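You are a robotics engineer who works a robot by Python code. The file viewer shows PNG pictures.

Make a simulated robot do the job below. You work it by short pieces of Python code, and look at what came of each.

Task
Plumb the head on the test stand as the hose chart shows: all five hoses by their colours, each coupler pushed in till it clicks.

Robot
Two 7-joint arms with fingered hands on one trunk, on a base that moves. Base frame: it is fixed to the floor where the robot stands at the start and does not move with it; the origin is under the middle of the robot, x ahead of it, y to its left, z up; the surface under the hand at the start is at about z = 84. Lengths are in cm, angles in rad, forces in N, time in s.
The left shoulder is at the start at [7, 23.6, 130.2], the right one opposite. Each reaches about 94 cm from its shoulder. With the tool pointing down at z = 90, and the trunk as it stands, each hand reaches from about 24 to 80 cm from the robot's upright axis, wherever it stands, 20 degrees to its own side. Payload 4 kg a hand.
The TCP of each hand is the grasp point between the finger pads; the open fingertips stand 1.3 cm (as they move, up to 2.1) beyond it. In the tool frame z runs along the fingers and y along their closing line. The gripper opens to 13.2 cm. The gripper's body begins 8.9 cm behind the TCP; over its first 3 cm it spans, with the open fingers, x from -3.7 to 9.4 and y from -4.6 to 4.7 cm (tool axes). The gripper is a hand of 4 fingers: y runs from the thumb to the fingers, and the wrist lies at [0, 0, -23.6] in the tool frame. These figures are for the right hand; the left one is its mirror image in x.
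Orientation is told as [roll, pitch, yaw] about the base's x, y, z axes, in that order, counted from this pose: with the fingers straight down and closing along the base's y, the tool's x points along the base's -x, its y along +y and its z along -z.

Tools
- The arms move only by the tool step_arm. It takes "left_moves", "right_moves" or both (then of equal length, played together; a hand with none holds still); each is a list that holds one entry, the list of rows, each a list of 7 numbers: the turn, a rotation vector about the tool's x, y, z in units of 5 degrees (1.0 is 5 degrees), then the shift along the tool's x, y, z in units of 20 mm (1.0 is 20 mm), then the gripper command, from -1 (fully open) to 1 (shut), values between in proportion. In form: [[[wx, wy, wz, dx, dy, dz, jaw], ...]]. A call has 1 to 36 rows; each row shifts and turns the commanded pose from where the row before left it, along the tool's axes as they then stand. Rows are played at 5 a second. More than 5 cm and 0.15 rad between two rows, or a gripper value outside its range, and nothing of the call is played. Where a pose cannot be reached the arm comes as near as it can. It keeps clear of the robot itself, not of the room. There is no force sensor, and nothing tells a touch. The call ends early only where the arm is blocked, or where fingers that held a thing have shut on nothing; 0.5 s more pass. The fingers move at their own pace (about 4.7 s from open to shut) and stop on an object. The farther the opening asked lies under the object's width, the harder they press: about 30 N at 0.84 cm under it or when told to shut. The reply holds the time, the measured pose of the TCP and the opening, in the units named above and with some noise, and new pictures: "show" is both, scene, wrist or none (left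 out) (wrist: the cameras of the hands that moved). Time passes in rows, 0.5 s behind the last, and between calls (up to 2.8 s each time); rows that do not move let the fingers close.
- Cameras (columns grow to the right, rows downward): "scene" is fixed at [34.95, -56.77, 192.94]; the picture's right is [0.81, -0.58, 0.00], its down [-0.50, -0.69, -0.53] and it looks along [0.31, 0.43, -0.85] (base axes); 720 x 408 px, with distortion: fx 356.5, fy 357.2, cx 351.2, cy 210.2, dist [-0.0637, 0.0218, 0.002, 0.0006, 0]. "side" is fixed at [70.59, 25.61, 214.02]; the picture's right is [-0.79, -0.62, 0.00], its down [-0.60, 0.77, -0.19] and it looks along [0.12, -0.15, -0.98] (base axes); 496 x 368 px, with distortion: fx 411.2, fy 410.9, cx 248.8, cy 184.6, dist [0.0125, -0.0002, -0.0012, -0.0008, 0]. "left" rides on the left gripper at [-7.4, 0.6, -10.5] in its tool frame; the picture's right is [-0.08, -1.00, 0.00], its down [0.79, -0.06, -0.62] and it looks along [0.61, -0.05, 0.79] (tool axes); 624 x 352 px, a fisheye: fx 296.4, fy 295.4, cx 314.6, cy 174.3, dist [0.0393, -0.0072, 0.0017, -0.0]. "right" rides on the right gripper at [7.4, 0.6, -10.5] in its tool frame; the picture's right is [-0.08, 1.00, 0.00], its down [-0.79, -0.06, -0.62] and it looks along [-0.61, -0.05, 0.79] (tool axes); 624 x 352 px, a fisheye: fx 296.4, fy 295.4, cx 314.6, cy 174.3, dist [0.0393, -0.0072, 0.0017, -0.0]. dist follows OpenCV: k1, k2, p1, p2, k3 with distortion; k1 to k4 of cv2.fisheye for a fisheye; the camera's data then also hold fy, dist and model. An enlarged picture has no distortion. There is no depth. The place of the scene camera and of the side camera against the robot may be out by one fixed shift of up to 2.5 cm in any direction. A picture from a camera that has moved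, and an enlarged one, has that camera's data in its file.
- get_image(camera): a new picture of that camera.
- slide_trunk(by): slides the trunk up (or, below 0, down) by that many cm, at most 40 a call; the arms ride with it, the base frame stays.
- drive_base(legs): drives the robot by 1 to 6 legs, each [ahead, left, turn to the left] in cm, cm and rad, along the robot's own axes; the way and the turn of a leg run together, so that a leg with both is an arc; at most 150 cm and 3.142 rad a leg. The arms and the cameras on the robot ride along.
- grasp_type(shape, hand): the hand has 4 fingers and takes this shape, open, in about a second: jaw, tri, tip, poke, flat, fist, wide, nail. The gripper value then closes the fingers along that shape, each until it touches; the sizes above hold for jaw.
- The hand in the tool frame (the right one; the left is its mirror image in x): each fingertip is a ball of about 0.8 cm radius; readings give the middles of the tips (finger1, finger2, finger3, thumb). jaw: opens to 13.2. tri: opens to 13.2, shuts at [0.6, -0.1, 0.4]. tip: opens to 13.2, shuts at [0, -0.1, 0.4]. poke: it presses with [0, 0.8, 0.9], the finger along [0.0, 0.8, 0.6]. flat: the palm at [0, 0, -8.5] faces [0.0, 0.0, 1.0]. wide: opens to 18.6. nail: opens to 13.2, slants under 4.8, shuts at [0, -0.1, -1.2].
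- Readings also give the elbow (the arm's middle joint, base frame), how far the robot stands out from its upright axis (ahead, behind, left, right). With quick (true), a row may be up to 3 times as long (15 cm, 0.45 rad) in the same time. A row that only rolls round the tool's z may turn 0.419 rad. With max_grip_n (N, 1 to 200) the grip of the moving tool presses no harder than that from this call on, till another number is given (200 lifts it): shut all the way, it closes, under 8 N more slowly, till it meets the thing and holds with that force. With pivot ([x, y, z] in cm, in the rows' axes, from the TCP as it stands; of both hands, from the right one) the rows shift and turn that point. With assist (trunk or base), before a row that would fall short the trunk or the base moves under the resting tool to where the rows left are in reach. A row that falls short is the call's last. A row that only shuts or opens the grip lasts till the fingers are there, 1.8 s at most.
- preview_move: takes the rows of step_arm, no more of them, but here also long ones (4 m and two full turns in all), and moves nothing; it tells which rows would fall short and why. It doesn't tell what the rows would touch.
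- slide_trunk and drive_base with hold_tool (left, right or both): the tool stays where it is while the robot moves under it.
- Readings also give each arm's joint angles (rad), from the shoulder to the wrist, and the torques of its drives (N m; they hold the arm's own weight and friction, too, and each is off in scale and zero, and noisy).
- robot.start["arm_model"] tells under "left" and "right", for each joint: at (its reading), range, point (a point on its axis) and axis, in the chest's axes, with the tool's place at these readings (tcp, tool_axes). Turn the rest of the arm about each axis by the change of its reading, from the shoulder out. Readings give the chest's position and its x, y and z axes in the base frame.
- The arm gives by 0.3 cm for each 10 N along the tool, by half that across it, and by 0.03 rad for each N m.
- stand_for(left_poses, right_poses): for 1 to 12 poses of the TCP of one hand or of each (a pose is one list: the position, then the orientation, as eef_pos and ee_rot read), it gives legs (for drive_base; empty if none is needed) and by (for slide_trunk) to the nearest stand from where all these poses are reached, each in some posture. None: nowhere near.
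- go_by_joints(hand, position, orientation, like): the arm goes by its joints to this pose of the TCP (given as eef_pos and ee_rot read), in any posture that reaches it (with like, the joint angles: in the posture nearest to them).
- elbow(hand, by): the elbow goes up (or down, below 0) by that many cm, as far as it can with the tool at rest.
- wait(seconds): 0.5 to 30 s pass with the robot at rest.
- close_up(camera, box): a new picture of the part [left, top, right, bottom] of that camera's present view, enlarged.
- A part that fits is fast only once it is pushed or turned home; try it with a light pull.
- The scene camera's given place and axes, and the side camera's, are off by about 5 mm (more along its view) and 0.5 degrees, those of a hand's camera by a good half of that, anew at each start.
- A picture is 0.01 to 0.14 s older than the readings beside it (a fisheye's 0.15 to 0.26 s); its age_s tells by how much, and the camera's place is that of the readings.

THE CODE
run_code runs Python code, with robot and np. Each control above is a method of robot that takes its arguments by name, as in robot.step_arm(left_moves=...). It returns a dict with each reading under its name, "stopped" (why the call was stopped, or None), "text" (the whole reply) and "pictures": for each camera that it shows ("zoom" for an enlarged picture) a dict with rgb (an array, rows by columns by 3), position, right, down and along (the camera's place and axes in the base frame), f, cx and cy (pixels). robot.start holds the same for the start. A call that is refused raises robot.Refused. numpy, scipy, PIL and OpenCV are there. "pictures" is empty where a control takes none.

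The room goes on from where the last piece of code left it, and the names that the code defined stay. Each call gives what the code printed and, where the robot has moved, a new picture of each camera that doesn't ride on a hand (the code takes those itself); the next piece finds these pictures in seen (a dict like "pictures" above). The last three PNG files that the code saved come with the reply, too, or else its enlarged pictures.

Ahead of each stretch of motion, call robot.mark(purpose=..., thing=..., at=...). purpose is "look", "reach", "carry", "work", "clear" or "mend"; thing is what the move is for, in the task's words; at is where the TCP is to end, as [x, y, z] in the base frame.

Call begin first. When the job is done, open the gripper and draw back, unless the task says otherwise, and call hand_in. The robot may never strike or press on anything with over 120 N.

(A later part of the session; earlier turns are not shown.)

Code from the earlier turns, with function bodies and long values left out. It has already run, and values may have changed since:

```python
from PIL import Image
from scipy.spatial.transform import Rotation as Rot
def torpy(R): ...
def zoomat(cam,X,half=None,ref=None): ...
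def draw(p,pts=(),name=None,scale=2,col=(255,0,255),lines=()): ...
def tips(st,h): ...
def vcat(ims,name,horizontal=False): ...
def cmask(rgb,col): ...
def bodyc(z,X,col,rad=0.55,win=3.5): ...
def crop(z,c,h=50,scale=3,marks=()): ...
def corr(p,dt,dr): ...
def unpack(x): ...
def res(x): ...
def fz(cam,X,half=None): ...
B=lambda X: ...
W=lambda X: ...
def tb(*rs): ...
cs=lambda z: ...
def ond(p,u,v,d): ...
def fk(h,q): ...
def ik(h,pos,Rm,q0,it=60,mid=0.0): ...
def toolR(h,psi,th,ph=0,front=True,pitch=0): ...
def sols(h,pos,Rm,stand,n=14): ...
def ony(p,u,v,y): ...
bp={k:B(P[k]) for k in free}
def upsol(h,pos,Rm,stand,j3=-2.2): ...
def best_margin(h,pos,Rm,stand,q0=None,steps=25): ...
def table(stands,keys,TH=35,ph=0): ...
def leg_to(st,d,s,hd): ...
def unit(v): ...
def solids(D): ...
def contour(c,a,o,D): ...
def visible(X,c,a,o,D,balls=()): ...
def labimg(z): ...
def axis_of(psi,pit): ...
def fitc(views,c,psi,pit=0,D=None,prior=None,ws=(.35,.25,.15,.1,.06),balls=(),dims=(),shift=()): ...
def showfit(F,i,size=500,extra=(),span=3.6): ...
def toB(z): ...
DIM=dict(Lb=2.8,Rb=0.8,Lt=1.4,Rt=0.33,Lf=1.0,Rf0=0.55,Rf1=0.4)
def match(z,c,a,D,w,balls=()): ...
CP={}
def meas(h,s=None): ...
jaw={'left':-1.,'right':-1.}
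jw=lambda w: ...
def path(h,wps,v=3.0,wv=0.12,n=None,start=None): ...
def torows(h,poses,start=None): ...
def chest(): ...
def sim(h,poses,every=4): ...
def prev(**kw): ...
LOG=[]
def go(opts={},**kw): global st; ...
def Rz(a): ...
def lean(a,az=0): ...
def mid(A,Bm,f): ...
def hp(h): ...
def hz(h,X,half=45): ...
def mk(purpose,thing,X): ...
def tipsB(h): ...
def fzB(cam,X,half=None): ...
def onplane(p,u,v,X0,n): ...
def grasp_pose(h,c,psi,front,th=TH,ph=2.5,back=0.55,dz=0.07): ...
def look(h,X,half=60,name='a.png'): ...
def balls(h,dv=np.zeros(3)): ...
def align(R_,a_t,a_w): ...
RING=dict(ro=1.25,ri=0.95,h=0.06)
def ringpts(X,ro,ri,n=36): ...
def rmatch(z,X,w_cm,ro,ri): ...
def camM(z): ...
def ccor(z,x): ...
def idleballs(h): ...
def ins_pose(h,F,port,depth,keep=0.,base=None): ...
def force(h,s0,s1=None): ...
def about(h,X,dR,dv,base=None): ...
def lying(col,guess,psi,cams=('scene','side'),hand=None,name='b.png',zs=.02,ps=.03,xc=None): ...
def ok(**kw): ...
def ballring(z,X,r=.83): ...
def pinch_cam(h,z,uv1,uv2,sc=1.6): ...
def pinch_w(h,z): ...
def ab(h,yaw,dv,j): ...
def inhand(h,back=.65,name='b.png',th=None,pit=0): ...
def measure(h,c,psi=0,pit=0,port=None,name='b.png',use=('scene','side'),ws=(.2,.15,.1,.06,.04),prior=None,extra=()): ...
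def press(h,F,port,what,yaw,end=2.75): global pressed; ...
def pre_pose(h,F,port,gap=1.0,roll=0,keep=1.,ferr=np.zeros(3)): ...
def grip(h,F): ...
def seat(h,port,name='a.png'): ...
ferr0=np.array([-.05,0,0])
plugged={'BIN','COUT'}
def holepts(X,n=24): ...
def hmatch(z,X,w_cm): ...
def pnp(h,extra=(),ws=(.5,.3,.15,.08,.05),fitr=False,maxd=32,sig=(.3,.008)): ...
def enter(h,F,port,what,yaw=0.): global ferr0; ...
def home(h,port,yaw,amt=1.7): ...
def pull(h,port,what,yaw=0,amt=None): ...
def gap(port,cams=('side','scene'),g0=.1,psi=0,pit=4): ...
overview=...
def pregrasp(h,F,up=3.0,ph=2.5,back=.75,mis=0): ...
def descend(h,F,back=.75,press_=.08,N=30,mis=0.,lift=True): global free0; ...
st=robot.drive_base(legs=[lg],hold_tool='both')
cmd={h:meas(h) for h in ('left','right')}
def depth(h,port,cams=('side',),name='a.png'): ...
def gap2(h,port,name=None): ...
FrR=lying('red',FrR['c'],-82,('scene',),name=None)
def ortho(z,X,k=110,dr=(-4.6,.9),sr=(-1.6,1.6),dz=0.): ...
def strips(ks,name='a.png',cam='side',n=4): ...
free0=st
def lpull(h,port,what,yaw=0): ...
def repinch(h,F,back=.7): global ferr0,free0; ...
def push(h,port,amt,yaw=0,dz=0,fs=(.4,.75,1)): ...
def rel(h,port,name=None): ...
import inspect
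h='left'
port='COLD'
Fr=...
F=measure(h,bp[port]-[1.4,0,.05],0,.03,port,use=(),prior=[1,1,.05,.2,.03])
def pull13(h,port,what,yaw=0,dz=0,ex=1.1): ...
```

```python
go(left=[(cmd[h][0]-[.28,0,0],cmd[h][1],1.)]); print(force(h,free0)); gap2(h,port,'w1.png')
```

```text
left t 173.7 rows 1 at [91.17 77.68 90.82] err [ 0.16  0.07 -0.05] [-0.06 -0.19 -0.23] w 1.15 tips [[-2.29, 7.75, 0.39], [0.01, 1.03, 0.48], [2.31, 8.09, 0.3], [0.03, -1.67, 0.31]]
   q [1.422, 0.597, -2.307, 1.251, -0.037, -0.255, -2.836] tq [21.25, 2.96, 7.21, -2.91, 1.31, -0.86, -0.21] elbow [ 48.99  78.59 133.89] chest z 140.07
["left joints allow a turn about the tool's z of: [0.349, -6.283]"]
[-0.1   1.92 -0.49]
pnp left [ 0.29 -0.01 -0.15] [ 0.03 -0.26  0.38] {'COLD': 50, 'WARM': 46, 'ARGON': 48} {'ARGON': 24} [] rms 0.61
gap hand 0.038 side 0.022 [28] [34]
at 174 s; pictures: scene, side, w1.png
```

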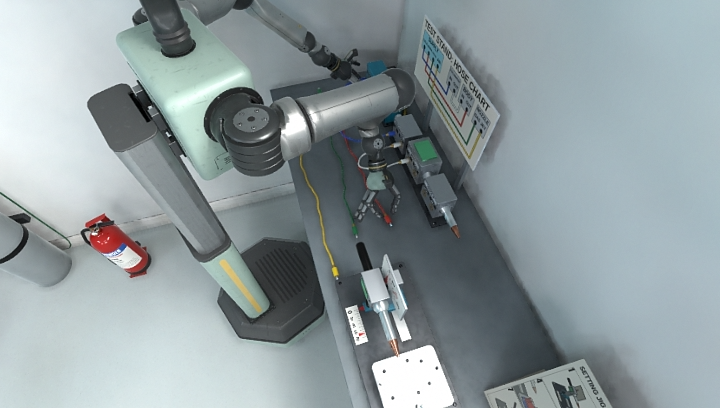

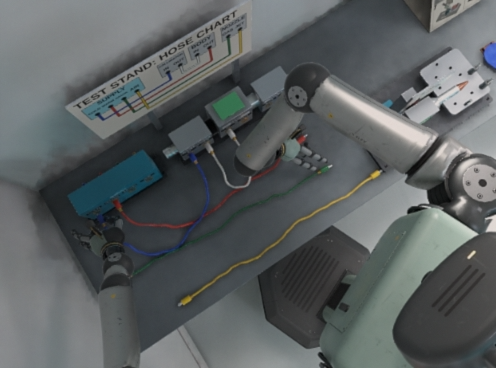

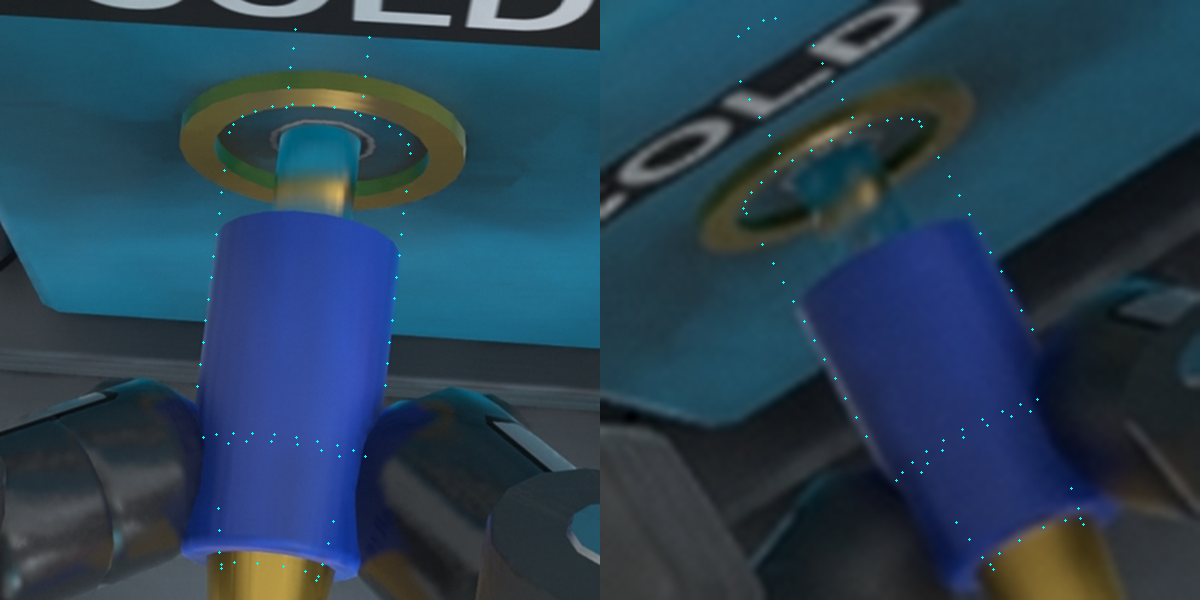

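```python
F=measure(h,bp[port]-[2.35,0,.0],0,.0,port,use=('side',),prior=[1,1,.1,.2,.05]); grip(h,F)
print(DIM); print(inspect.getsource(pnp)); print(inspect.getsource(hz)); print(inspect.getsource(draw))
zh=ccor(hz(h,bp[port]-[.3,0,0],40),F['xc']); print(zh['rgb'].shape, zh['position']-bp[port], zh['f'])
Image.fromarray(zh['rgb']).resize((zh['rgb'].shape[1]*2,zh['rgb'].shape[0]*2),Image.LANCZOS).save('w2.png')
```

```text
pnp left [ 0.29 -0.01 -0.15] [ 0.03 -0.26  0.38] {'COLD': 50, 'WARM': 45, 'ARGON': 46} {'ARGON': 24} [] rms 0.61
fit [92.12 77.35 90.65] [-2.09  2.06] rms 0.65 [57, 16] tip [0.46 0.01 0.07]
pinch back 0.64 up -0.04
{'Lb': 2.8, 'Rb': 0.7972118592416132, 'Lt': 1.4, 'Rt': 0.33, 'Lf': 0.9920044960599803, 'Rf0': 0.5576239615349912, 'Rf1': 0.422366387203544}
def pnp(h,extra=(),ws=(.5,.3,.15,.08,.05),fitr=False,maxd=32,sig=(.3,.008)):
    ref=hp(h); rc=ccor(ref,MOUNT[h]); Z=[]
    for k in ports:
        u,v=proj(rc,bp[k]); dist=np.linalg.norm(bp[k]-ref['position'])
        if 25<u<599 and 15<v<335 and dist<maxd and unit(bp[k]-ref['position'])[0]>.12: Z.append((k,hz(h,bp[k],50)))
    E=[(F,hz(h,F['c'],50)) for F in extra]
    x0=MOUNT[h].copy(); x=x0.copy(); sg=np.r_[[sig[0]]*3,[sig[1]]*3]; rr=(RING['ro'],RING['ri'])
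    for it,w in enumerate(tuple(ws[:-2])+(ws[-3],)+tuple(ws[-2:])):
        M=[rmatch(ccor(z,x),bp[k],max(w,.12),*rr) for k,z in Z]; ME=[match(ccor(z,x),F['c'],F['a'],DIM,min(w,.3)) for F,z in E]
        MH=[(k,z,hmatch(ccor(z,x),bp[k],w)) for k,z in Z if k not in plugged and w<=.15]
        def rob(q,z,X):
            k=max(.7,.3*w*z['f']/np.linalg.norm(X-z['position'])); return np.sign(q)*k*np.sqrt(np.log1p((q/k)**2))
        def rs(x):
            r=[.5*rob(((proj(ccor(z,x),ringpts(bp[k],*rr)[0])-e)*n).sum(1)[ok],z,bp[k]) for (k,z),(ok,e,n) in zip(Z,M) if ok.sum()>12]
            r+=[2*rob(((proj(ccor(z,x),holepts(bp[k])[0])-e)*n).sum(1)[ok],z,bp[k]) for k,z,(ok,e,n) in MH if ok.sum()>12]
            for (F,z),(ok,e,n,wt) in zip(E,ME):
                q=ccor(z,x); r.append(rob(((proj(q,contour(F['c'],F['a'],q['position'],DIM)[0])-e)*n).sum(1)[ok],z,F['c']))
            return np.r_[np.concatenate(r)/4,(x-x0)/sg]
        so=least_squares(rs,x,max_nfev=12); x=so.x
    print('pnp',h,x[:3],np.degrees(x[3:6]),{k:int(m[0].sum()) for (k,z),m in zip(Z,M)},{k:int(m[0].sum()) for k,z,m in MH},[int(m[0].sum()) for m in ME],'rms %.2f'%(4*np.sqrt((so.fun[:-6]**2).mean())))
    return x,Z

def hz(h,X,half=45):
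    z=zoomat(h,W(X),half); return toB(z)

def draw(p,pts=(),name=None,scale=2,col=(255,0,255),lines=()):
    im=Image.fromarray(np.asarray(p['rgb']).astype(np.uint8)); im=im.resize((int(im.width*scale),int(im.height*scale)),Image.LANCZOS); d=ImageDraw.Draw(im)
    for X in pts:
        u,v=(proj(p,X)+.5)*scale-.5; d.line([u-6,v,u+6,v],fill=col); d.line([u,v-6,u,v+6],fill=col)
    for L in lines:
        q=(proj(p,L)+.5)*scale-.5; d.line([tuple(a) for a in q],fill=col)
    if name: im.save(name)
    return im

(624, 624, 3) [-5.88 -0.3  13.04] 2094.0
at 174 s; pictures: b.png, w2.png
```

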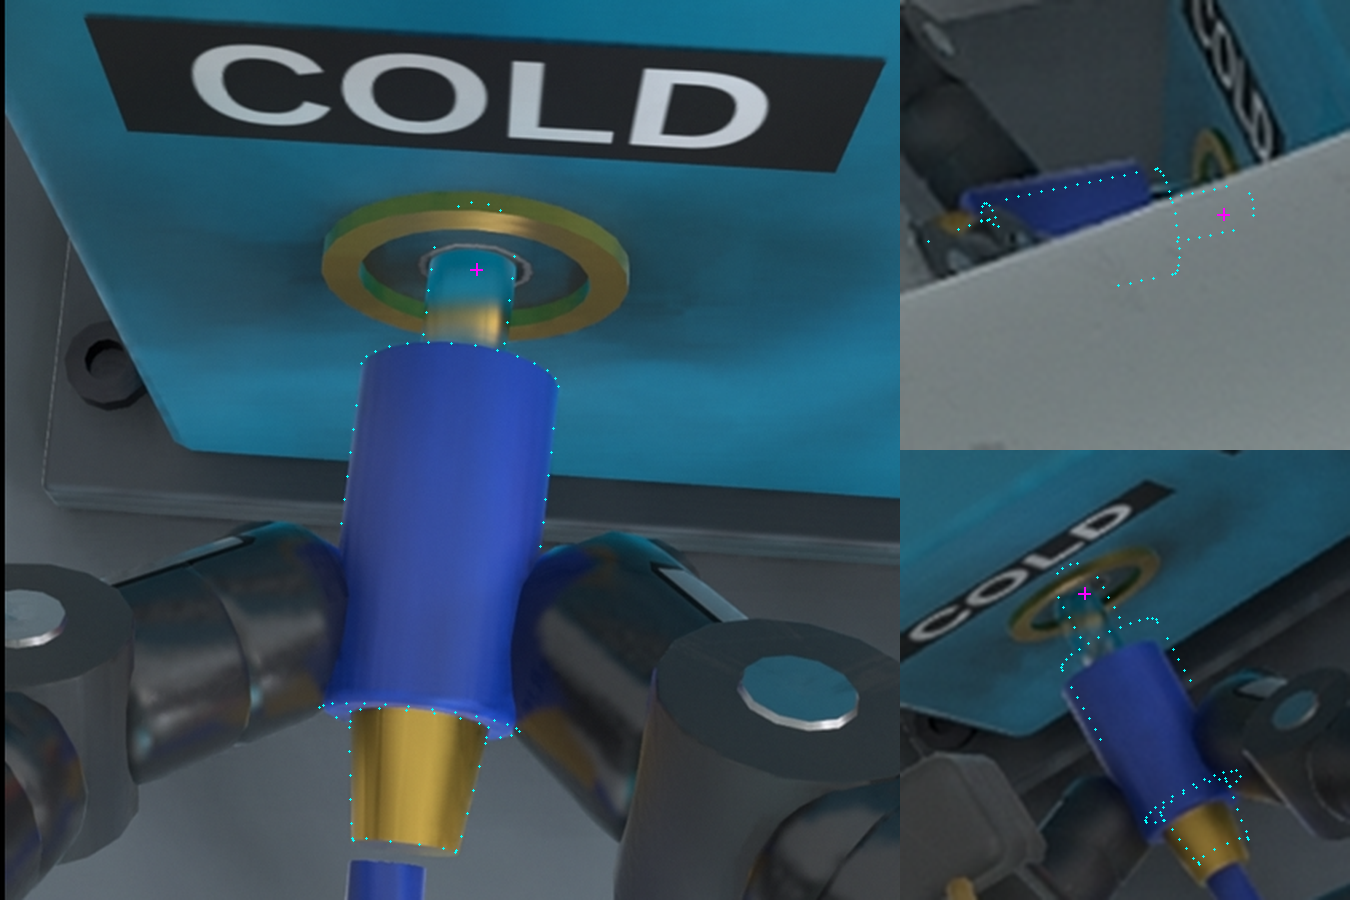

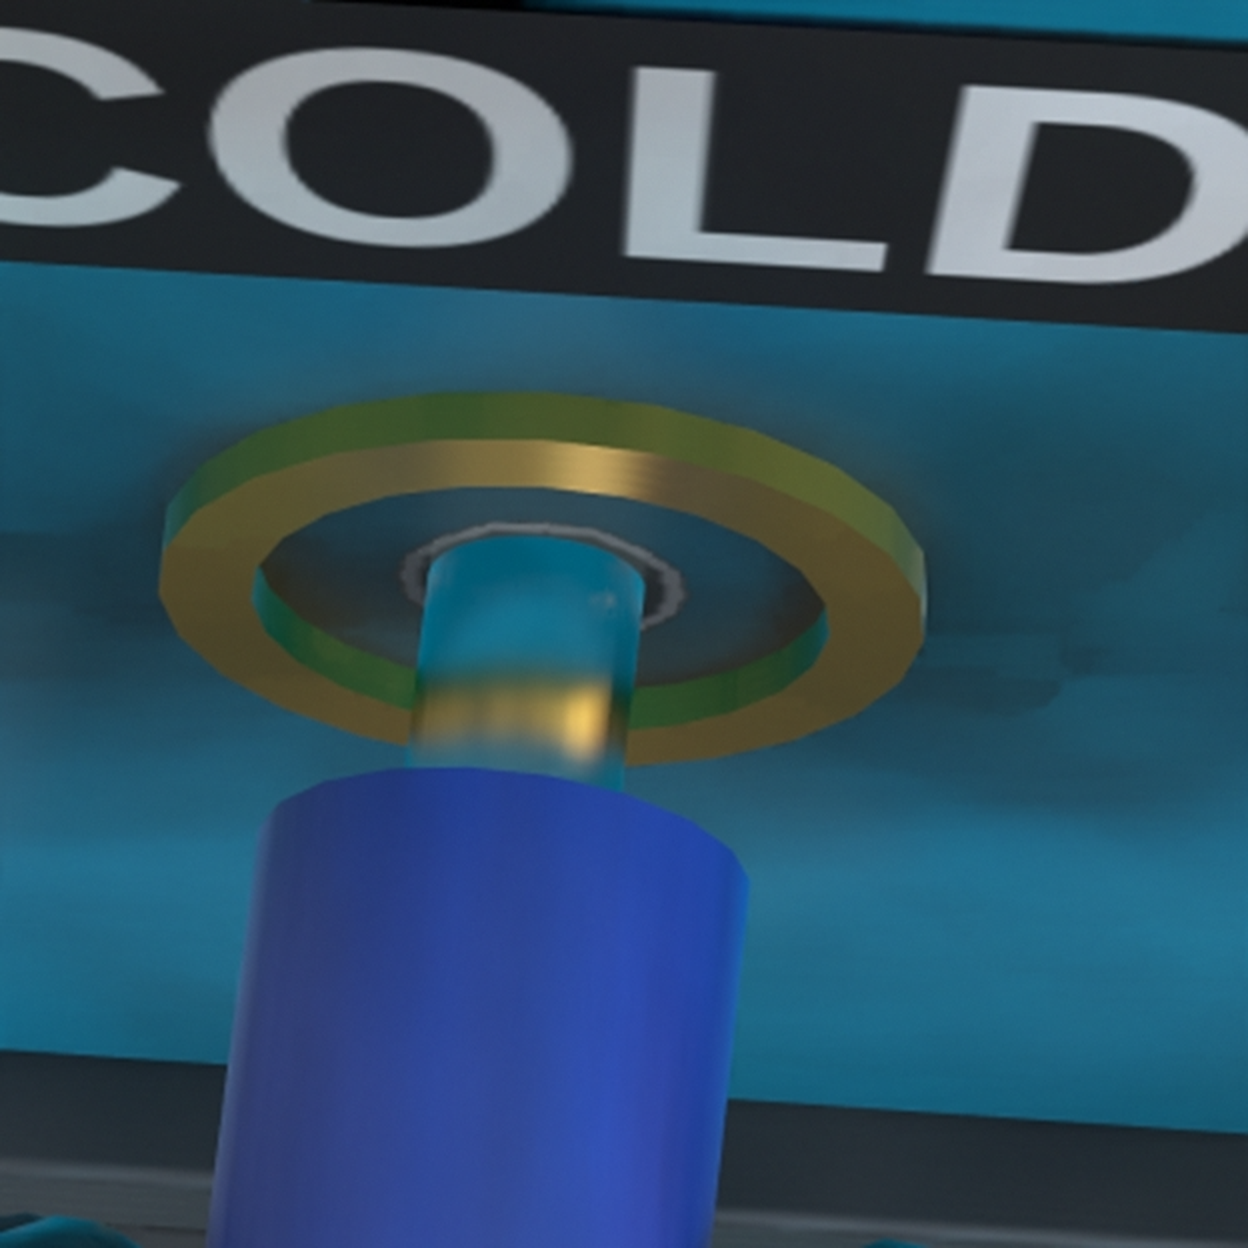

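```python
print(RING)
r=robot.get_image(camera='left'); print(r['text'][:600]); print({k:v for k,v in r['pictures']['left'].items() if k!='rgb'})
F=measure(h,bp[port]-[2.55,0,.0],0,.0,port,use=(),prior=[1,1,.1,.2,.05]); grip(h,F)
```

```text
{'ro': 1.248, 'ri': 0.935, 'h': 0.1}
taken
{'position': array([108.84,  44.28, 103.58]), 'right': array([-0.24, -0.97, -0.03]), 'down': array([-0.96,  0.24, -0.13]), 'along': array([ 0.13, -0.  , -0.99]), 'f': 296.4, 'cx': 314.6, 'cy': 174.3, 'fy': 295.4, 'dist': array([ 0.04, -0.01,  0.  , -0.  ]), 'model': 'fisheye', 'age_s': 0.187}
pnp left [ 0.29 -0.01 -0.15] [ 0.03 -0.26  0.38] {'COLD': 50, 'WARM': 47, 'ARGON': 47} {'ARGON': 24} [] rms 0.61
fit [92.12 77.35 90.66] [-2.1   1.45] rms 0.60 [56] tip [0.46 0.01 0.04]
pinch back 0.64 up -0.05
at 174 s; pictures: b.png
```

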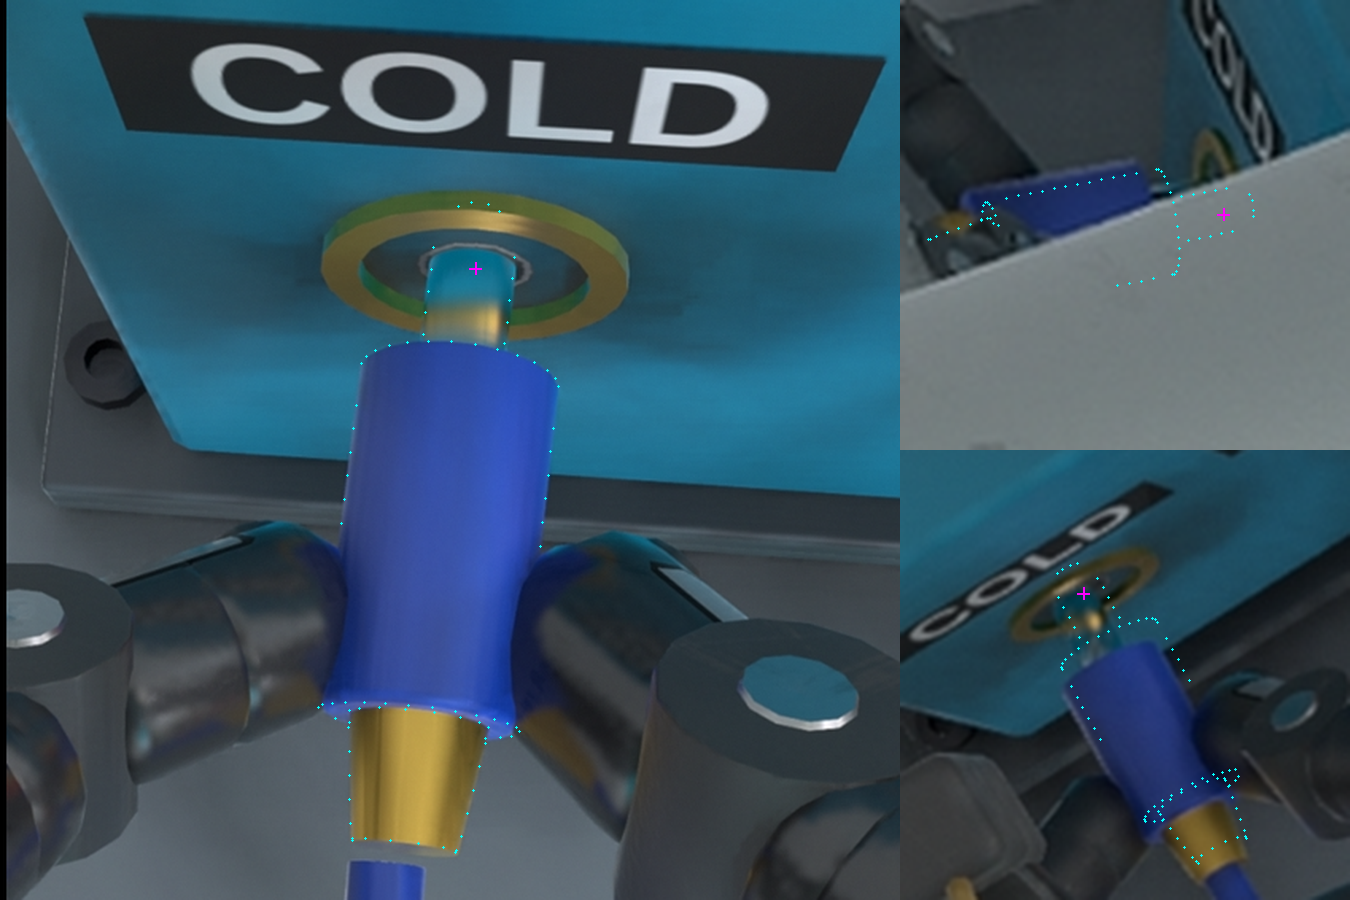

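```python
def fo(h,s0,s1):
    Rc=chest()[1]
    Rb=Rot.from_euler('z',18.95,degrees=True).as_matrix()@np.array(s1['chest axes']).T
    p,R_,ps,ax=fk(h,s1[h+'_joint angles']); J=np.cross(ax,p-ps)/100
    dt=np.array(s1[h+'_joint torques'])-np.array(s0[h+'_joint torques']); w=1/np.array([1,1,.7,.7,.25,.25,.25])
    return Rb@np.linalg.lstsq(J*w[:,None],dt*w,rcond=None)[0]
for hh in ('left','right'):
    ref=None; print(hh)
    for i,s in enumerate(LOG):
        p=B(s[hh+'_eef_pos'])
        if p[0]>88 and p[2]<94.5:
            if ref is None or abs(p[1]-B(ref[hh+'_eef_pos'])[1])>3: ref=s; print('--')
            print(i,s['time'],p,'w',s[hh+'_width'],'F',fo(hh,ref,s).round(1),s['stopped'] or '')
        else: ref=None
```

```text
left
--
0 12.6 [88.17 48.58 90.25] w 3.35 F [0. 0. 0.] 
1 15.9 [88.19 48.66 85.56] w 1.13 F [-2.8  8.3  8.6] 
--
2 20.0 [89.39 30.49 91.43] w 1.05 F [0. 0. 0.] 
3 33.1 [91.53 30.53 91.32] w 1.04 F [ 3.7 -0.4  0.7] 
4 34.2 [92.08 30.56 91.28] w 1.07 F [12.2 -0.5  1.2] 
5 35.1 [92.54 30.59 91.28] w 1.1 F [17.  -1.1  1.7] 
6 36.1 [92.34 30.67 91.32] w 1.06 F [-4.8 -0.3  5.2] 
7 36.8 [92.29 30.6  91.31] w 1.05 F [-9.1  0.5  2.1] 
8 38.5 [91.73 30.6  91.3 ] w 3.44 F [-0.4 -0.4  1.4] 
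--
13 53.3 [90.02 38.73 91.45] w 0.82 F [0. 0. 0.] 
14 61.3 [93.14 38.93 91.31] w 0.0 F [ 0.6 -0.1  2.2] stopped in row 8 (left hand): the held thing left the tool; the commanded pose is now the measured one
--
18 73.4 [89.87 39.49 91.32] w 0.8 F [0. 0. 0.] 
19 78.1 [91.65 39.08 91.24] w 0.81 F [ 6.6 -0.3 -2.9] 
20 79.4 [92.54 38.97 91.24] w 0.88 F [20.3 -0.2 -0.3] 
21 80.5 [92.2  39.07 91.32] w 0.85 F [-2.4 -1.5 -2.2] 
22 81.2 [92.11 38.92 91.21] w 0.85 F [-8.2 -1.3 -1.4] 
23 82.9 [91.58 39.12 91.33] w 3.0 F [ 2.3  0.3 -2.5] 
--
26 93.1 [89.89 71.55 91.11] w 1.04 F [0. 0. 0.] 
27 97.5 [91.2  71.81 91.22] w 1.04 F [ 5.7  1.2 -1.6] 
28 98.7 [92.14 71.77 91.35] w 1.14 F [18.2  2.6 -2.8] 
29 99.8 [91.87 71.73 91.37] w 1.08 F [-7.9 -1.4 -0.8] 
30 101.6 [91.19 71.83 91.27] w 2.9 F [ 0.2  0.1 -0.3] 
--
37 139.4 [89.7  77.41 91.28] w 0.96 F [0. 0. 0.] 
38 141.1 [89.69 77.43 91.28] w 0.96 F [ 1.   0.4 -0.9] 
39 142.5 [89.63 77.36 91.39] w 0.96 F [-0.6 -0.2  0.6] 
40 143.5 [89.96 77.39 91.27] w 0.96 F [-1.2 -0.   1.8] 
41 144.4 [89.71 77.42 91.27] w 0.96 F [ 0.3  0.1 -0.4] 
42 145.4 [89.58 77.39 91.32] w 0.96 F [-0.1 -0.2  0.1] 
43 146.5 [89.87 77.48 91.44] w 0.96 F [-0.3  0.1  0.9] 
44 148.2 [89.74 77.45 91.31] w 0.96 F [-0.6 -0.1  1.3] 
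45 152.0 [89.75 77.44 91.33] w 0.96 F [ 0.2  0.6 -0.1] 
46 153.6 [91.46 77.66 91.25] w 0.95 F [ 5.1  0.7 -0.6] 
47 154.7 [92.42 77.61 91.26] w 1.05 F [20.9  3.4 -3.8] 
48 155.8 [92.25 77.49 91.22] w 0.98 F [-5.2 -0.   1.8] 
49 157.5 [92.05 77.61 91.18] w 2.97 F [-0.   0.4  0.6] 
--
50 159.9 [91.45 71.15 93.14] w 2.97 F [0. 0. 0.] 
51 162.7 [91.84 71.53 90.82] w 1.05 F [-3.8  0.8  3.6] 
52 163.6 [92.27 71.52 90.67] w 1.1 F [16.   1.5 -0.7] 
53 164.3 [92.38 71.5  90.73] w 1.27 F [31.3  3.5 -0. ] 
54 165.3 [92.06 71.41 91.05] w 1.17 F [-12.8  -0.2   6. ] 
55 166.9 [92.1  71.44 91.07] w 2.83 F [-0.8 -0.   0.5] 
--
56 168.4 [91.73 77.72 93.17] w 2.72 F [0. 0. 0.] 
57 171.0 [92.15 77.61 90.61] w 1.12 F [ 0.5  2.  -1.2] 
58 172.0 [92.37 77.72 90.61] w 1.23 F [30.5  5.6 -4.2] 
59 173.1 [92.1  77.6  90.83] w 1.15 F [-9.9  0.7  1.9] 
60 173.7 [91.17 77.68 90.82] w 1.15 F [-0.1  1.9 -0.5] 
right
--
37 139.4 [89.23 44.67 91.21] w 0.91 F [0. 0. 0.] 
38 141.1 [91.35 44.94 91.37] w 0.87 F [ 4.2  0.5 -1.1] 
39 142.5 [92.22 45.09 91.24] w 0.93 F [23.4  3.6 -0.2] 
40 143.5 [91.74 44.82 91.32] w 0.92 F [-12.   -2.2   3. ] 
41 144.4 [91.89 44.88 91.33] w 0.95 F [0.1 0.9 1.7] 
42 145.4 [92.33 45.03 91.33] w 0.94 F [20.6  4.  -2.5] 
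43 146.5 [92.11 44.98 91.34] w 0.88 F [-4.7 -0.5  0.9] 
44 148.2 [91.68 45.01 91.28] w 2.78 F [-0.1  0.6  0.9]
at 174 s; pictures: none, as the robot has not moved
```

```python
pl=[(cmd[h][0]-[1.25*f,0,0],cmd[h][1],1.) for f in (.35,.8,1)]
mk('mend','blue hose coupler: lift clear of COLD',pl[-1][0]); go(left=pl); print(force(h,free0)); free0=st
plugged.discard('COLD') if isinstance(plugged,set) else plugged.remove('COLD')
F=measure(h,bp[port]-[3.85,0,.0],port=port,use=('side',),ws=(.35,.3,.2,.15,.1,.06,.04),prior=[1,1,.1,.3,.1]); grip(h,F)
```

```text
left t 174.9 rows 3 at [89.77 77.65 90.84] err [ 0.02  0.04 -0.03] [-0.1  -0.19 -0.21] w 1.15 tips [[-2.29, 7.75, 0.39], [0.01, 1.03, 0.48], [2.31, 8.09, 0.3], [0.03, -1.67, 0.31]]
   q [1.429, 0.63, -2.318, 1.302, -0.021, -0.276, -2.85] tq [20.74, 1.42, 7.33, -1.17, 1.41, -0.51, -0.24] elbow [ 48.55  79.25 133.99] chest z 140.14
["left joints allow a turn about the tool's z of: [0.349, -6.283]"]
[-1.37 -0.38  0.22]
pnp left [ 0.    0.21 -0.17] [-0.1  -0.32  0.26] {'COLD': 57, 'WARM': 47, 'ARGON': 57} {'COLD': 24, 'ARGON': 24} [] rms 0.74
fit [90.72 77.42 90.64] [-1.28  3.79] rms 0.51 [53, 53] tip [-0.94  0.13  0.15]
pinch back 0.63 up -0.09
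at 175 s; pictures: scene, side, b.png
```

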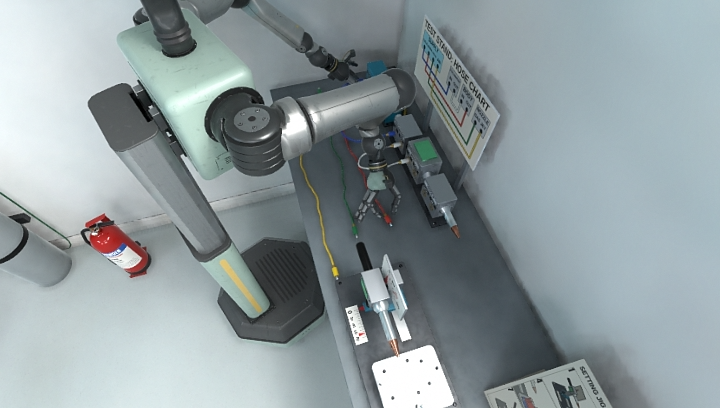

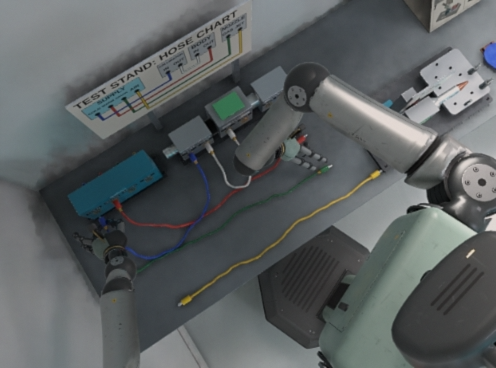

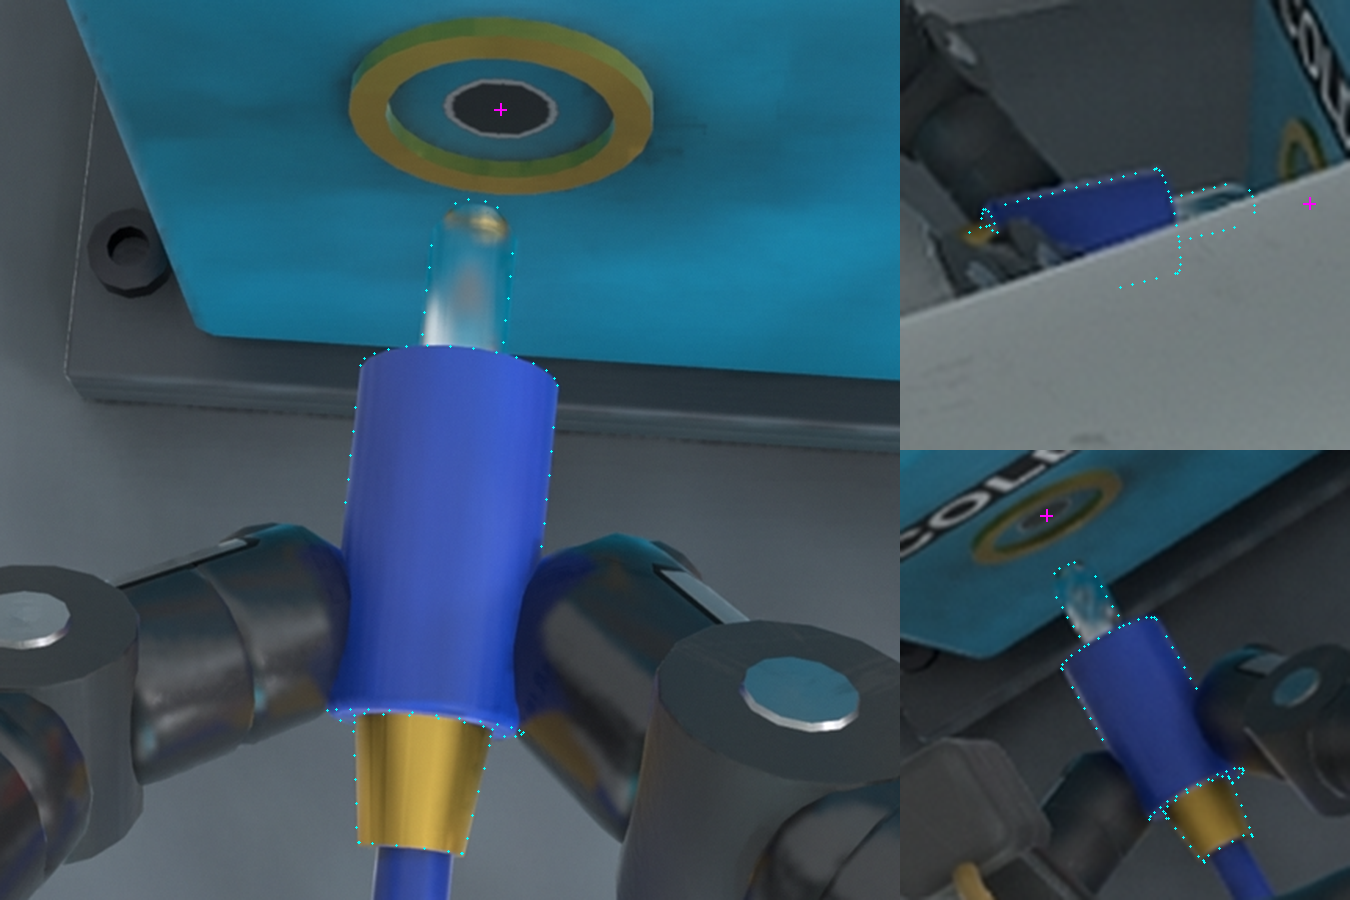

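```python
e=enter(h,F,port,'blue hose coupler: push into COLD till it clicks',0); print(e)
if e:
    plugged.add('COLD')
    push(h,port,2.2,0,0.05,fs=(.25,.5,.72,.9,1)); gap2(h,port,'w1.png'); print(tipsB(h))
```

```text
left t 176.4 rows 6 at [91.35 77.56 90.86] err [-0.25  0.16 -0.12] [ 0.02  0.14 -0.03] w 1.15 tips [[-2.29, 7.75, 0.39], [0.01, 1.03, 0.48], [2.31, 8.09, 0.3], [0.03, -1.67, 0.31]]
   q [1.445, 0.56, -2.288, 1.225, -0.162, -0.23, -2.782] tq [22.33, -1.08, 9.65, -2.86, 2.32, -0.64, -0.07] elbow [ 50.71  77.45 134.2 ] chest z 140.08
["left joints allow a turn about the tool's z of: [0.349, -6.283]"]
F [ 8.66  0.62 -4.01] lag [-0.27  0.12 -0.08]
True
left t 177.7 rows 5 at [92.36 77.55 90.63] err [-1.44  0.15 -0.4 ] [-0.09  0.72 -0.32] w 1.26 tips [[-2.29, 7.75, 0.39], [-0.06, 1.17, 0.35], [2.22, 7.94, 0.39], [-0.01, -1.49, 0.24]]
   q [1.426, 0.513, -2.278, 1.14, -0.183, -0.18, -2.773] tq [30.81, -5.81, 15.73, -7.4, 5.93, -2.26, -0.16] elbow [ 51.41  76.34 133.6 ] chest z 140.15
["left joints allow a turn about the tool's z of: [0.349, -6.283]"]
F [28.72  3.58 -6.08]
pnp left [ 0.04  0.36 -0.28] [-0.13 -0.27  0.39] {'COLD': 45, 'WARM': 40, 'ARGON': 42} {'ARGON': 24} [] rms 1.03
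gap hand -0.047 side -0.015 [52] [51]
[[94.02 85.24 92.51]
 [92.58 78.74 90.51]
 [90.57 85.54 89.61]
 [92.59 76.09 90.32]]
at 178 s; pictures: scene, side, w1.png
```

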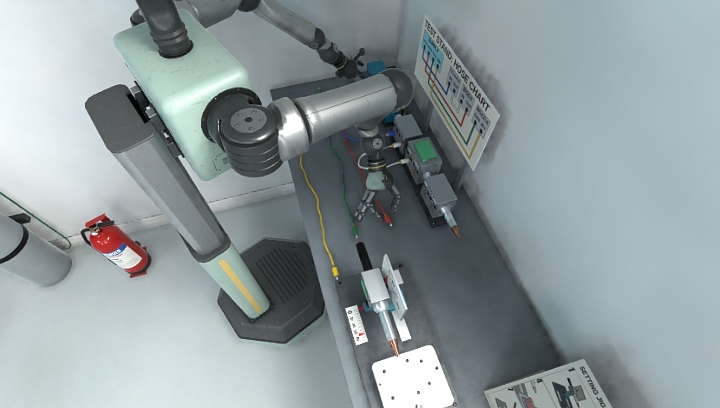

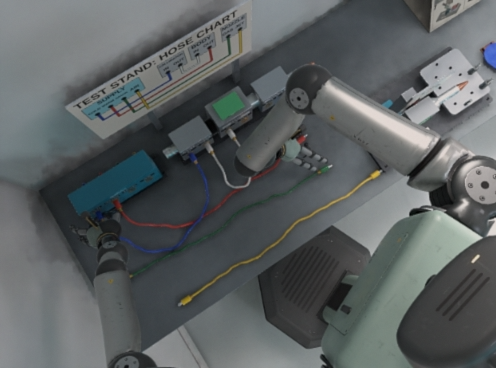

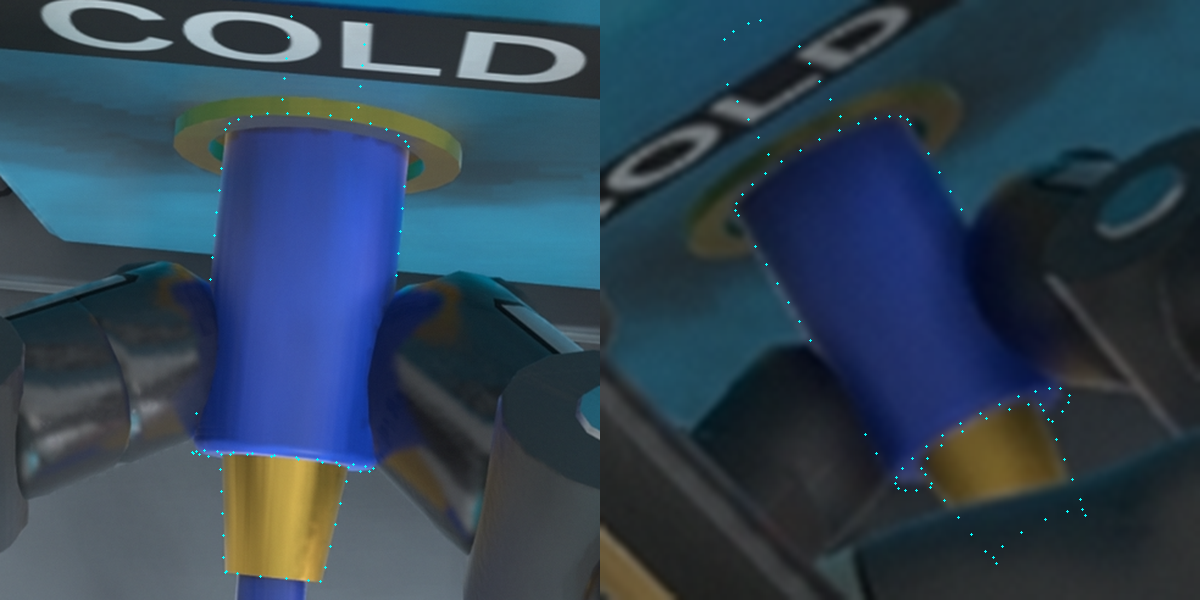

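```python
def check(h,port,what,yaw=0,dz=0,ex=.62):
    e=(meas(h)[0]-cmd[h][0])[0]-ferr0[0]; amt=-e+ex; pa=meas(h)[0]
    pl=[(*about(h,bp[port],Rz(yaw*f),[-amt*f,0,dz*f]),1.) for f in (.4,.8,1.)]
    mk('work',what+': light pull',pa); go(**{h:pl}); f_=force(h,free0); lag=(meas(h)[0]-cmd[h][0]-ferr0)
    print('F',f_,'moved',meas(h)[0]-pa,'lag',lag); g=gap2(h,port,'w1.png')
    return lag[0]>.15 and f_[0]<-1.5 and not st['stopped'] and g<.02
def letgo(h,what):
    lag=(meas(h)[0]-cmd[h][0]-ferr0)[0]; mk('clear',what,cmd[h][0]+[0,0,3])
    go(**{h:[(*cmd[h],jw(2.8))]}); jaw[h]=jw(2.8)
okk=check(h,port,'blue hose coupler at COLD',0,-.1); print(okk)
if okk: letgo(h,'blue hose')
print(CP); TH=42
Fg=lying('green',CP['greenL'][0] if isinstance(CP['greenL'],tuple) else [73.7,81.6,85],86,cams=('side','scene'))
```

```text
, -0.98]), 'f': 2483.6, 'cx': 632.6, 'cy': -509.9, 'age_s': 0.022, 'rgb': array([[[ 21,  47,  34],
        [ 27,  45,  37],
        [ 30,  40,  38],
        ...,
        [ 56,  61,  65],
        [ 57,  62,  66],
        [ 55,  62,  66]],

       [[ 30,  47,  40],
        [ 31,  43,  39],
        [ 32,  39,  39],
        ...,
        [ 55,  61,  64],
        [ 55,  60,  63],
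        [ 55,  60,  64]],

       [[ 33,  42,  41],
        [ 32,  40,  39],
        [ 33,  39,  40],
        ...,
        [ 55,  61,  64],
        [ 54,  60,  62],
        [ 54,  59,  62]],

       ...,

       [[ 63,  67,  71],
        [ 62,  66,  70],
        [ 63,  68,  72],
        ...,
        [113, 119, 119],
        [113, 119, 118],
        [116, 120, 120]],

       [[ 62,  66,  70],
        [ 63,  67,  71],
        [ 64,  69,  72],
        ...,
        [112, 118, 119],
        [116, 121, 121],
        [114, 118, 119]],

       [[ 63,  66,  70],
        [ 63,  67,  71],
        [ 63,  67,  71],
        ...,
        [112, 118, 119],
        [113, 118, 119],
        [113, 119, 119]]], shape=(369, 496, 3), dtype=uint8), 'cam': 'side', 'lab': array([[[16.77, -9.17,  2.62],
        [16.25, -7.45,  1.62],
        [15.35, -4.42, -0.07],
        ...,
        [25.26, -1.34, -2.81],
        [25.29, -1.32, -2.94],
        [25.28, -1.35, -3.04]],

       [[16.56, -7.33,  1.5 ],
        [16.05, -6.02,  0.76],
        [15.32, -3.71, -0.53],
        ...,
        [25.16, -1.5 , -2.66],
        [25.07, -1.43, -2.73],
        [25.01, -1.37, -2.82]],

       [[15.93, -4.33, -0.33],
        [15.55, -3.73, -0.66],
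        [15.19, -2.63, -1.27],
        ...,
        [25.09, -1.69, -2.49],
        [24.85, -1.66, -2.44],
        [24.7 , -1.56, -2.49]],

       ...,

       [[28.05, -0.69, -2.96],
        [28.17, -0.82, -2.94],
        [28.47, -1.12, -2.94],
        ...,
        [49.33, -2.2 , -0.69],
        [49.47, -2.1 , -0.54],
        [49.52, -1.92, -0.53]],

       [[27.92, -0.63, -2.94],
        [28.09, -0.76, -2.91],
        [28.41, -1.04, -2.87],
        ...,
        [49.26, -1.97, -1.06],
        [49.5 , -1.89, -0.84],
        [49.53, -1.76, -0.79]],

       [[27.9 , -0.57, -2.92],
        [28.08, -0.7 , -2.9 ],
        [28.37, -0.99, -2.84],
        ...,
        [49.19, -1.86, -1.24],
        [49.39, -1.83, -1.01],
        [49.43, -1.78, -0.92]]], shape=(369, 496, 3), dtype=float32)}], 'balls': (), 'x': array([58.24, 69.5 , 85.02,  1.57,  0.03])}, 'yelR': {'c': array([58.25, -0.81, 85.01]), 'psi': np.float64(-1.5722333739895726), 'pit': np.float64(-0.0008430509886946005), 'a': array([-0., -1., -0.]), 'D': {'Lb': 2.8, 'Rb': 0.8, 'Lt': 1.4, 'Rt': 0.33, 'Lf': 1.0, 'Rf0': 0.55, 'Rf1': 0.4}, 'n': [73, 65], 'rms': 0.3582235786512304, 'sd': array([0.01, 0.01, 0.02, 0.01, 0.01]), 'views': [{'position': array([ 57.84,  46.98, 212.99]), 'right': array([-0.55, -0.84, -0.  ]), 'down': array([-0.82,  0.54, -0.18]), 'along': array([ 0.15, -0.1 , -0.98]), 'f': 2460.9, 'cx': -503.7, 'cy': 244.6, 'age_s': 0.022, 'rgb': array([[[ 76,  80,  84],
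        [ 75,  79,  83],
        [ 76,  81,  85],
        ...,
        [ 96, 109,  99],
        [ 97, 109, 100],
        [ 99, 112, 102]],

       [[ 75,  80,  83],
        [ 76,  80,  84],
        [ 76,  80,  84],
        ...,
        [ 96, 109,  99],
        [ 95, 108,  99],
        [ 97, 110, 100]],

       [[ 76,  80,  84],
        [ 76,  80,  84],
        [ 75,  79,  83],
        ...,
        [ 96, 109, 100],
        [ 96, 109,  99],
        [ 97, 110, 100]],

       ...,

       [[ 83,  87,  88],
        [ 83,  88,  89],
        [ 83,  87,  89],
        ...,
        [157, 160, 161],
        [158, 161, 162],
        [158, 160, 161]],

       [[ 84,  88,  89],
        [ 84,  88,  90],
        [ 84,  89,  91],
        ...,
        [158, 161, 163],
        [158, 161, 162],
        [160, 161, 163]],

       [[ 87,  91,  92],
        [ 87,  91,  93],
        [ 87,  90,  94],
        ...,
        [158, 162, 162],
        [160, 163, 164],
        [160, 163, 164]]], shape=(369, 496, 3), dtype=uint8), 'cam': 'side', 'lab': array([[[33.57, -0.81, -2.77],
        [33.59, -0.77, -2.84],
        [33.64, -0.86, -2.92],
        ...,
        [44.47, -6.87,  3.72],
        [44.65, -6.78,  3.66],
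        [44.88, -6.81,  3.7 ]],

       [[33.61, -0.84, -2.75],
        [33.62, -0.77, -2.82],
        [33.59, -0.78, -2.85],
        ...,
        [44.48, -6.89,  3.69],
        [44.59, -6.85,  3.68],
        [44.76, -6.88,  3.74]],

       [[33.73, -0.87, -2.71],
        [33.69, -0.83, -2.74],
        [33.55, -0.83, -2.69],
        ...,
        [44.5 , -6.88,  3.63],
        [44.66, -6.95,  3.76],
        [44.82, -6.99,  3.82]],

       ...,

       [[36.43, -1.33, -1.23],
        [36.52, -1.32, -1.37],
        [36.62, -1.21, -1.53],
        ...,
        [65.88, -0.84, -0.94],
        [65.96, -0.78, -0.89],
        [65.98, -0.7 , -0.83]],

       [[37.16, -1.28, -1.36],
        [37.2 , -1.23, -1.57],
        [37.26, -1.13, -1.83],
        ...,
        [66.09, -0.89, -0.95],
        [66.13, -0.74, -0.95],
        [66.17, -0.58, -0.95]],

       [[37.58, -1.22, -1.41],
        [37.6 , -1.11, -1.68],
        [37.62, -0.98, -2.  ],
        ...,
        [66.26, -1.01, -0.85],
        [66.33, -0.8 , -0.92],
        [66.39, -0.65, -0.95]]], shape=(369, 496, 3), dtype=float32)}, {'position': array([ 50.85, -42.23, 191.31]), 'right': array([ 0.96, -0.29,  0.  ]), 'down': array([-0.24, -0.82, -0.52]), 'along': array([ 0.15,  0.5 , -0.85]), 'f': 2128.3, 'cx': 439.5, 'cy': -158.3, 'age_s': 0.027, 'rgb': array([[[101, 102, 100],
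        [102, 103, 101],
        [102, 103, 102],
        ...,
        [ 48,  52,  54],
        [ 49,  54,  56],
        [ 50,  55,  58]],

       [[ 54,  55,  55],
        [ 84,  85,  85],
        [ 96,  98,  97],
        ...,
        [ 49,  51,  54],
        [ 46,  51,  53],
        [ 47,  52,  54]],

       [[ 41,  42,  42],
        [ 60,  61,  62],
        [ 83,  84,  84],
        ...,
        [ 50,  50,  53],
        [ 50,  54,  57],
        [ 49,  54,  56]],

       ...,

       [[133, 143, 145],
        [132, 143, 145],
        [132, 143, 145],
        ...,
        [ 41,  54,  56],
        [118, 134, 136],
        [194, 213, 214]],

       [[131, 142, 144],
        [131, 142, 144],
        [133, 143, 146],
        ...,
        [ 22,  34,  37],
        [106, 122, 124],
        [198, 218, 219]],

       [[133, 143, 145],
        [132, 143, 146],
        [133, 144, 146],
        ...,
        [ 16,  29,  32],
        [110, 125, 128],
        [199, 218, 221]]], shape=(411, 720, 3), dtype=uint8), 'cam': 'scene', 'lab': array([[[36.03, -0.57,  0.42],
        [38.81, -0.61,  0.4 ],
        [46.16, -0.74,  0.34],
        ...,
        [21.16,  0.59, -1.24],
        [21.53, -1.18, -2.  ],
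        [21.73, -1.45, -2.13]],

       [[30.96, -0.47,  0.07],
        [34.81, -0.52,  0.07],
        [43.94, -0.7 ,  0.15],
        ...,
        [21.11,  1.24, -1.05],
        [21.43, -0.96, -2.  ],
        [21.61, -1.38, -2.11]],

       [[26.32, -0.5 , -0.29],
        [29.8 , -0.54, -0.3 ],
        [39.68, -0.67, -0.17],
        ...,
        [21.49,  2.7 , -0.5 ],
        [21.73, -0.36, -2.08],
        [21.97, -1.04, -2.3 ]],

       ...,

       [[58.48, -3.42, -2.31],
        [58.51, -3.48, -2.31],
        [58.58, -3.53, -2.26],
        ...,
        [29.67, -4.72, -3.43],
        [53.47, -5.37, -3.11],
        [68.54, -5.75, -2.97]],

       [[58.42, -3.41, -2.45],
        [58.48, -3.4 , -2.5 ],
        [58.62, -3.34, -2.49],
        ...,
        [28.84, -4.62, -3.56],
        [50.17, -5.24, -3.25],
        [66.65, -5.67, -3.1 ]],

       [[58.46, -3.37, -2.51],
        [58.53, -3.37, -2.58],
        [58.68, -3.33, -2.54],
        ...,
        [29.18, -4.6 , -3.67],
        [49.36, -5.1 , -3.44],
        [66.33, -5.51, -3.31]]], shape=(411, 720, 3), dtype=float32)}], 'balls': (), 'x': array([58.25, -0.81, 85.01, -1.57, -0.  ])}}
green [73.7  81.76 85.  ] [84.4   0.82] 0.34 [23, 45]
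at 180 s; pictures: scene, side, w1.png, b.png
```

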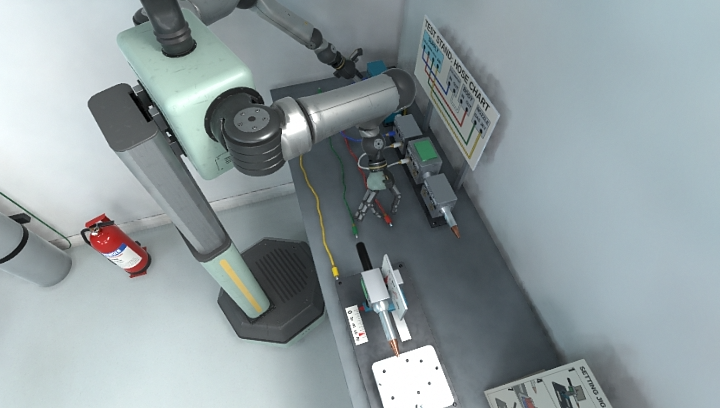

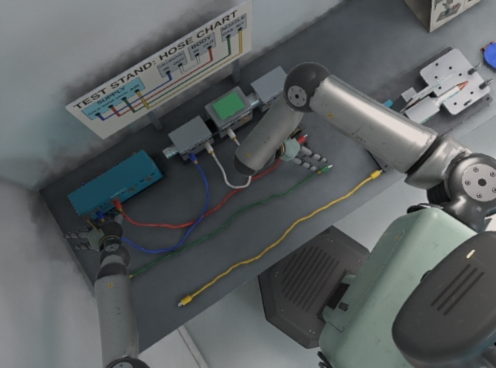

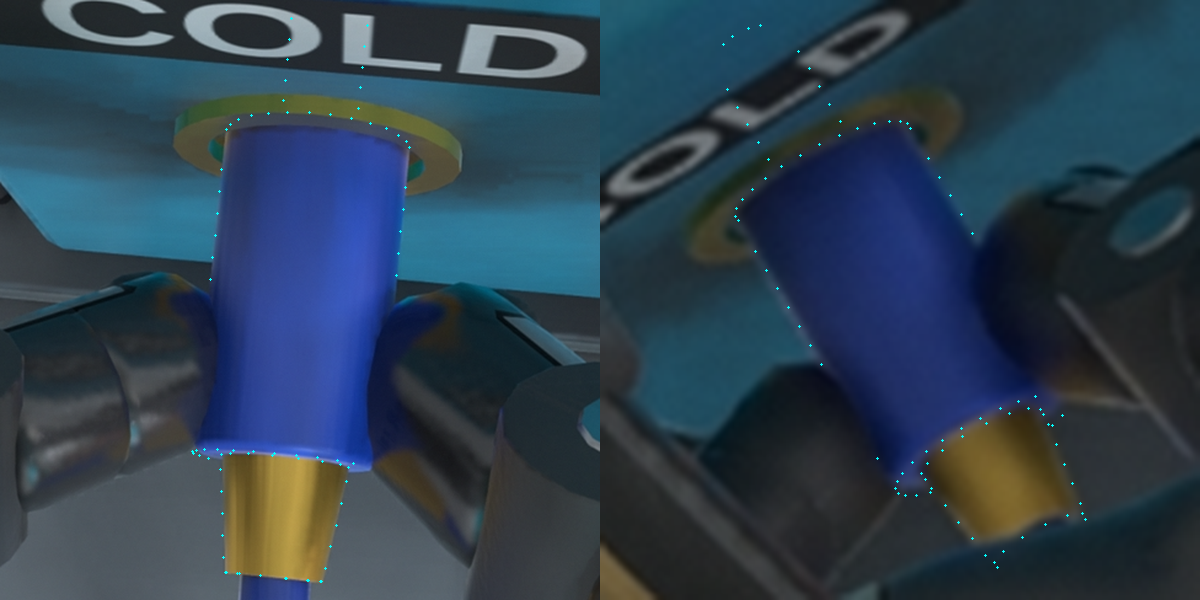

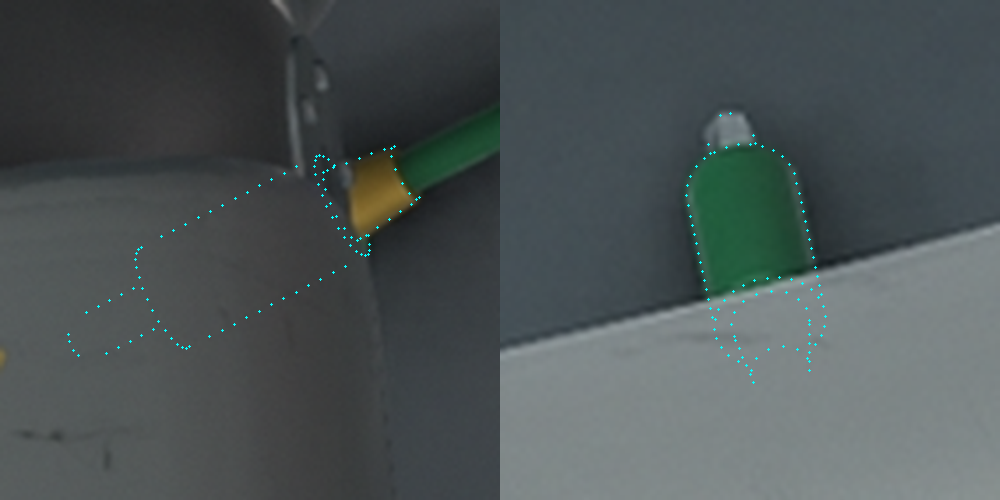

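```python
print(okk, fo('left',free0,LOG[-2]), st['left_width'])
z=overview([80,62,86],90,'c.png')
FrR=lying('red',FrR['c'],np.degrees(FrR['psi']),(),hand='right',zs=.3)
draw(hp('right'),[],'w2.png')
```

```text
True [-5.01 -2.39  1.57] 2.79
red [80.69 12.58 85.04] [-82.87   1.3 ] 0.55 [66]
at 180 s; pictures: c.png, b.png, w2.png
```

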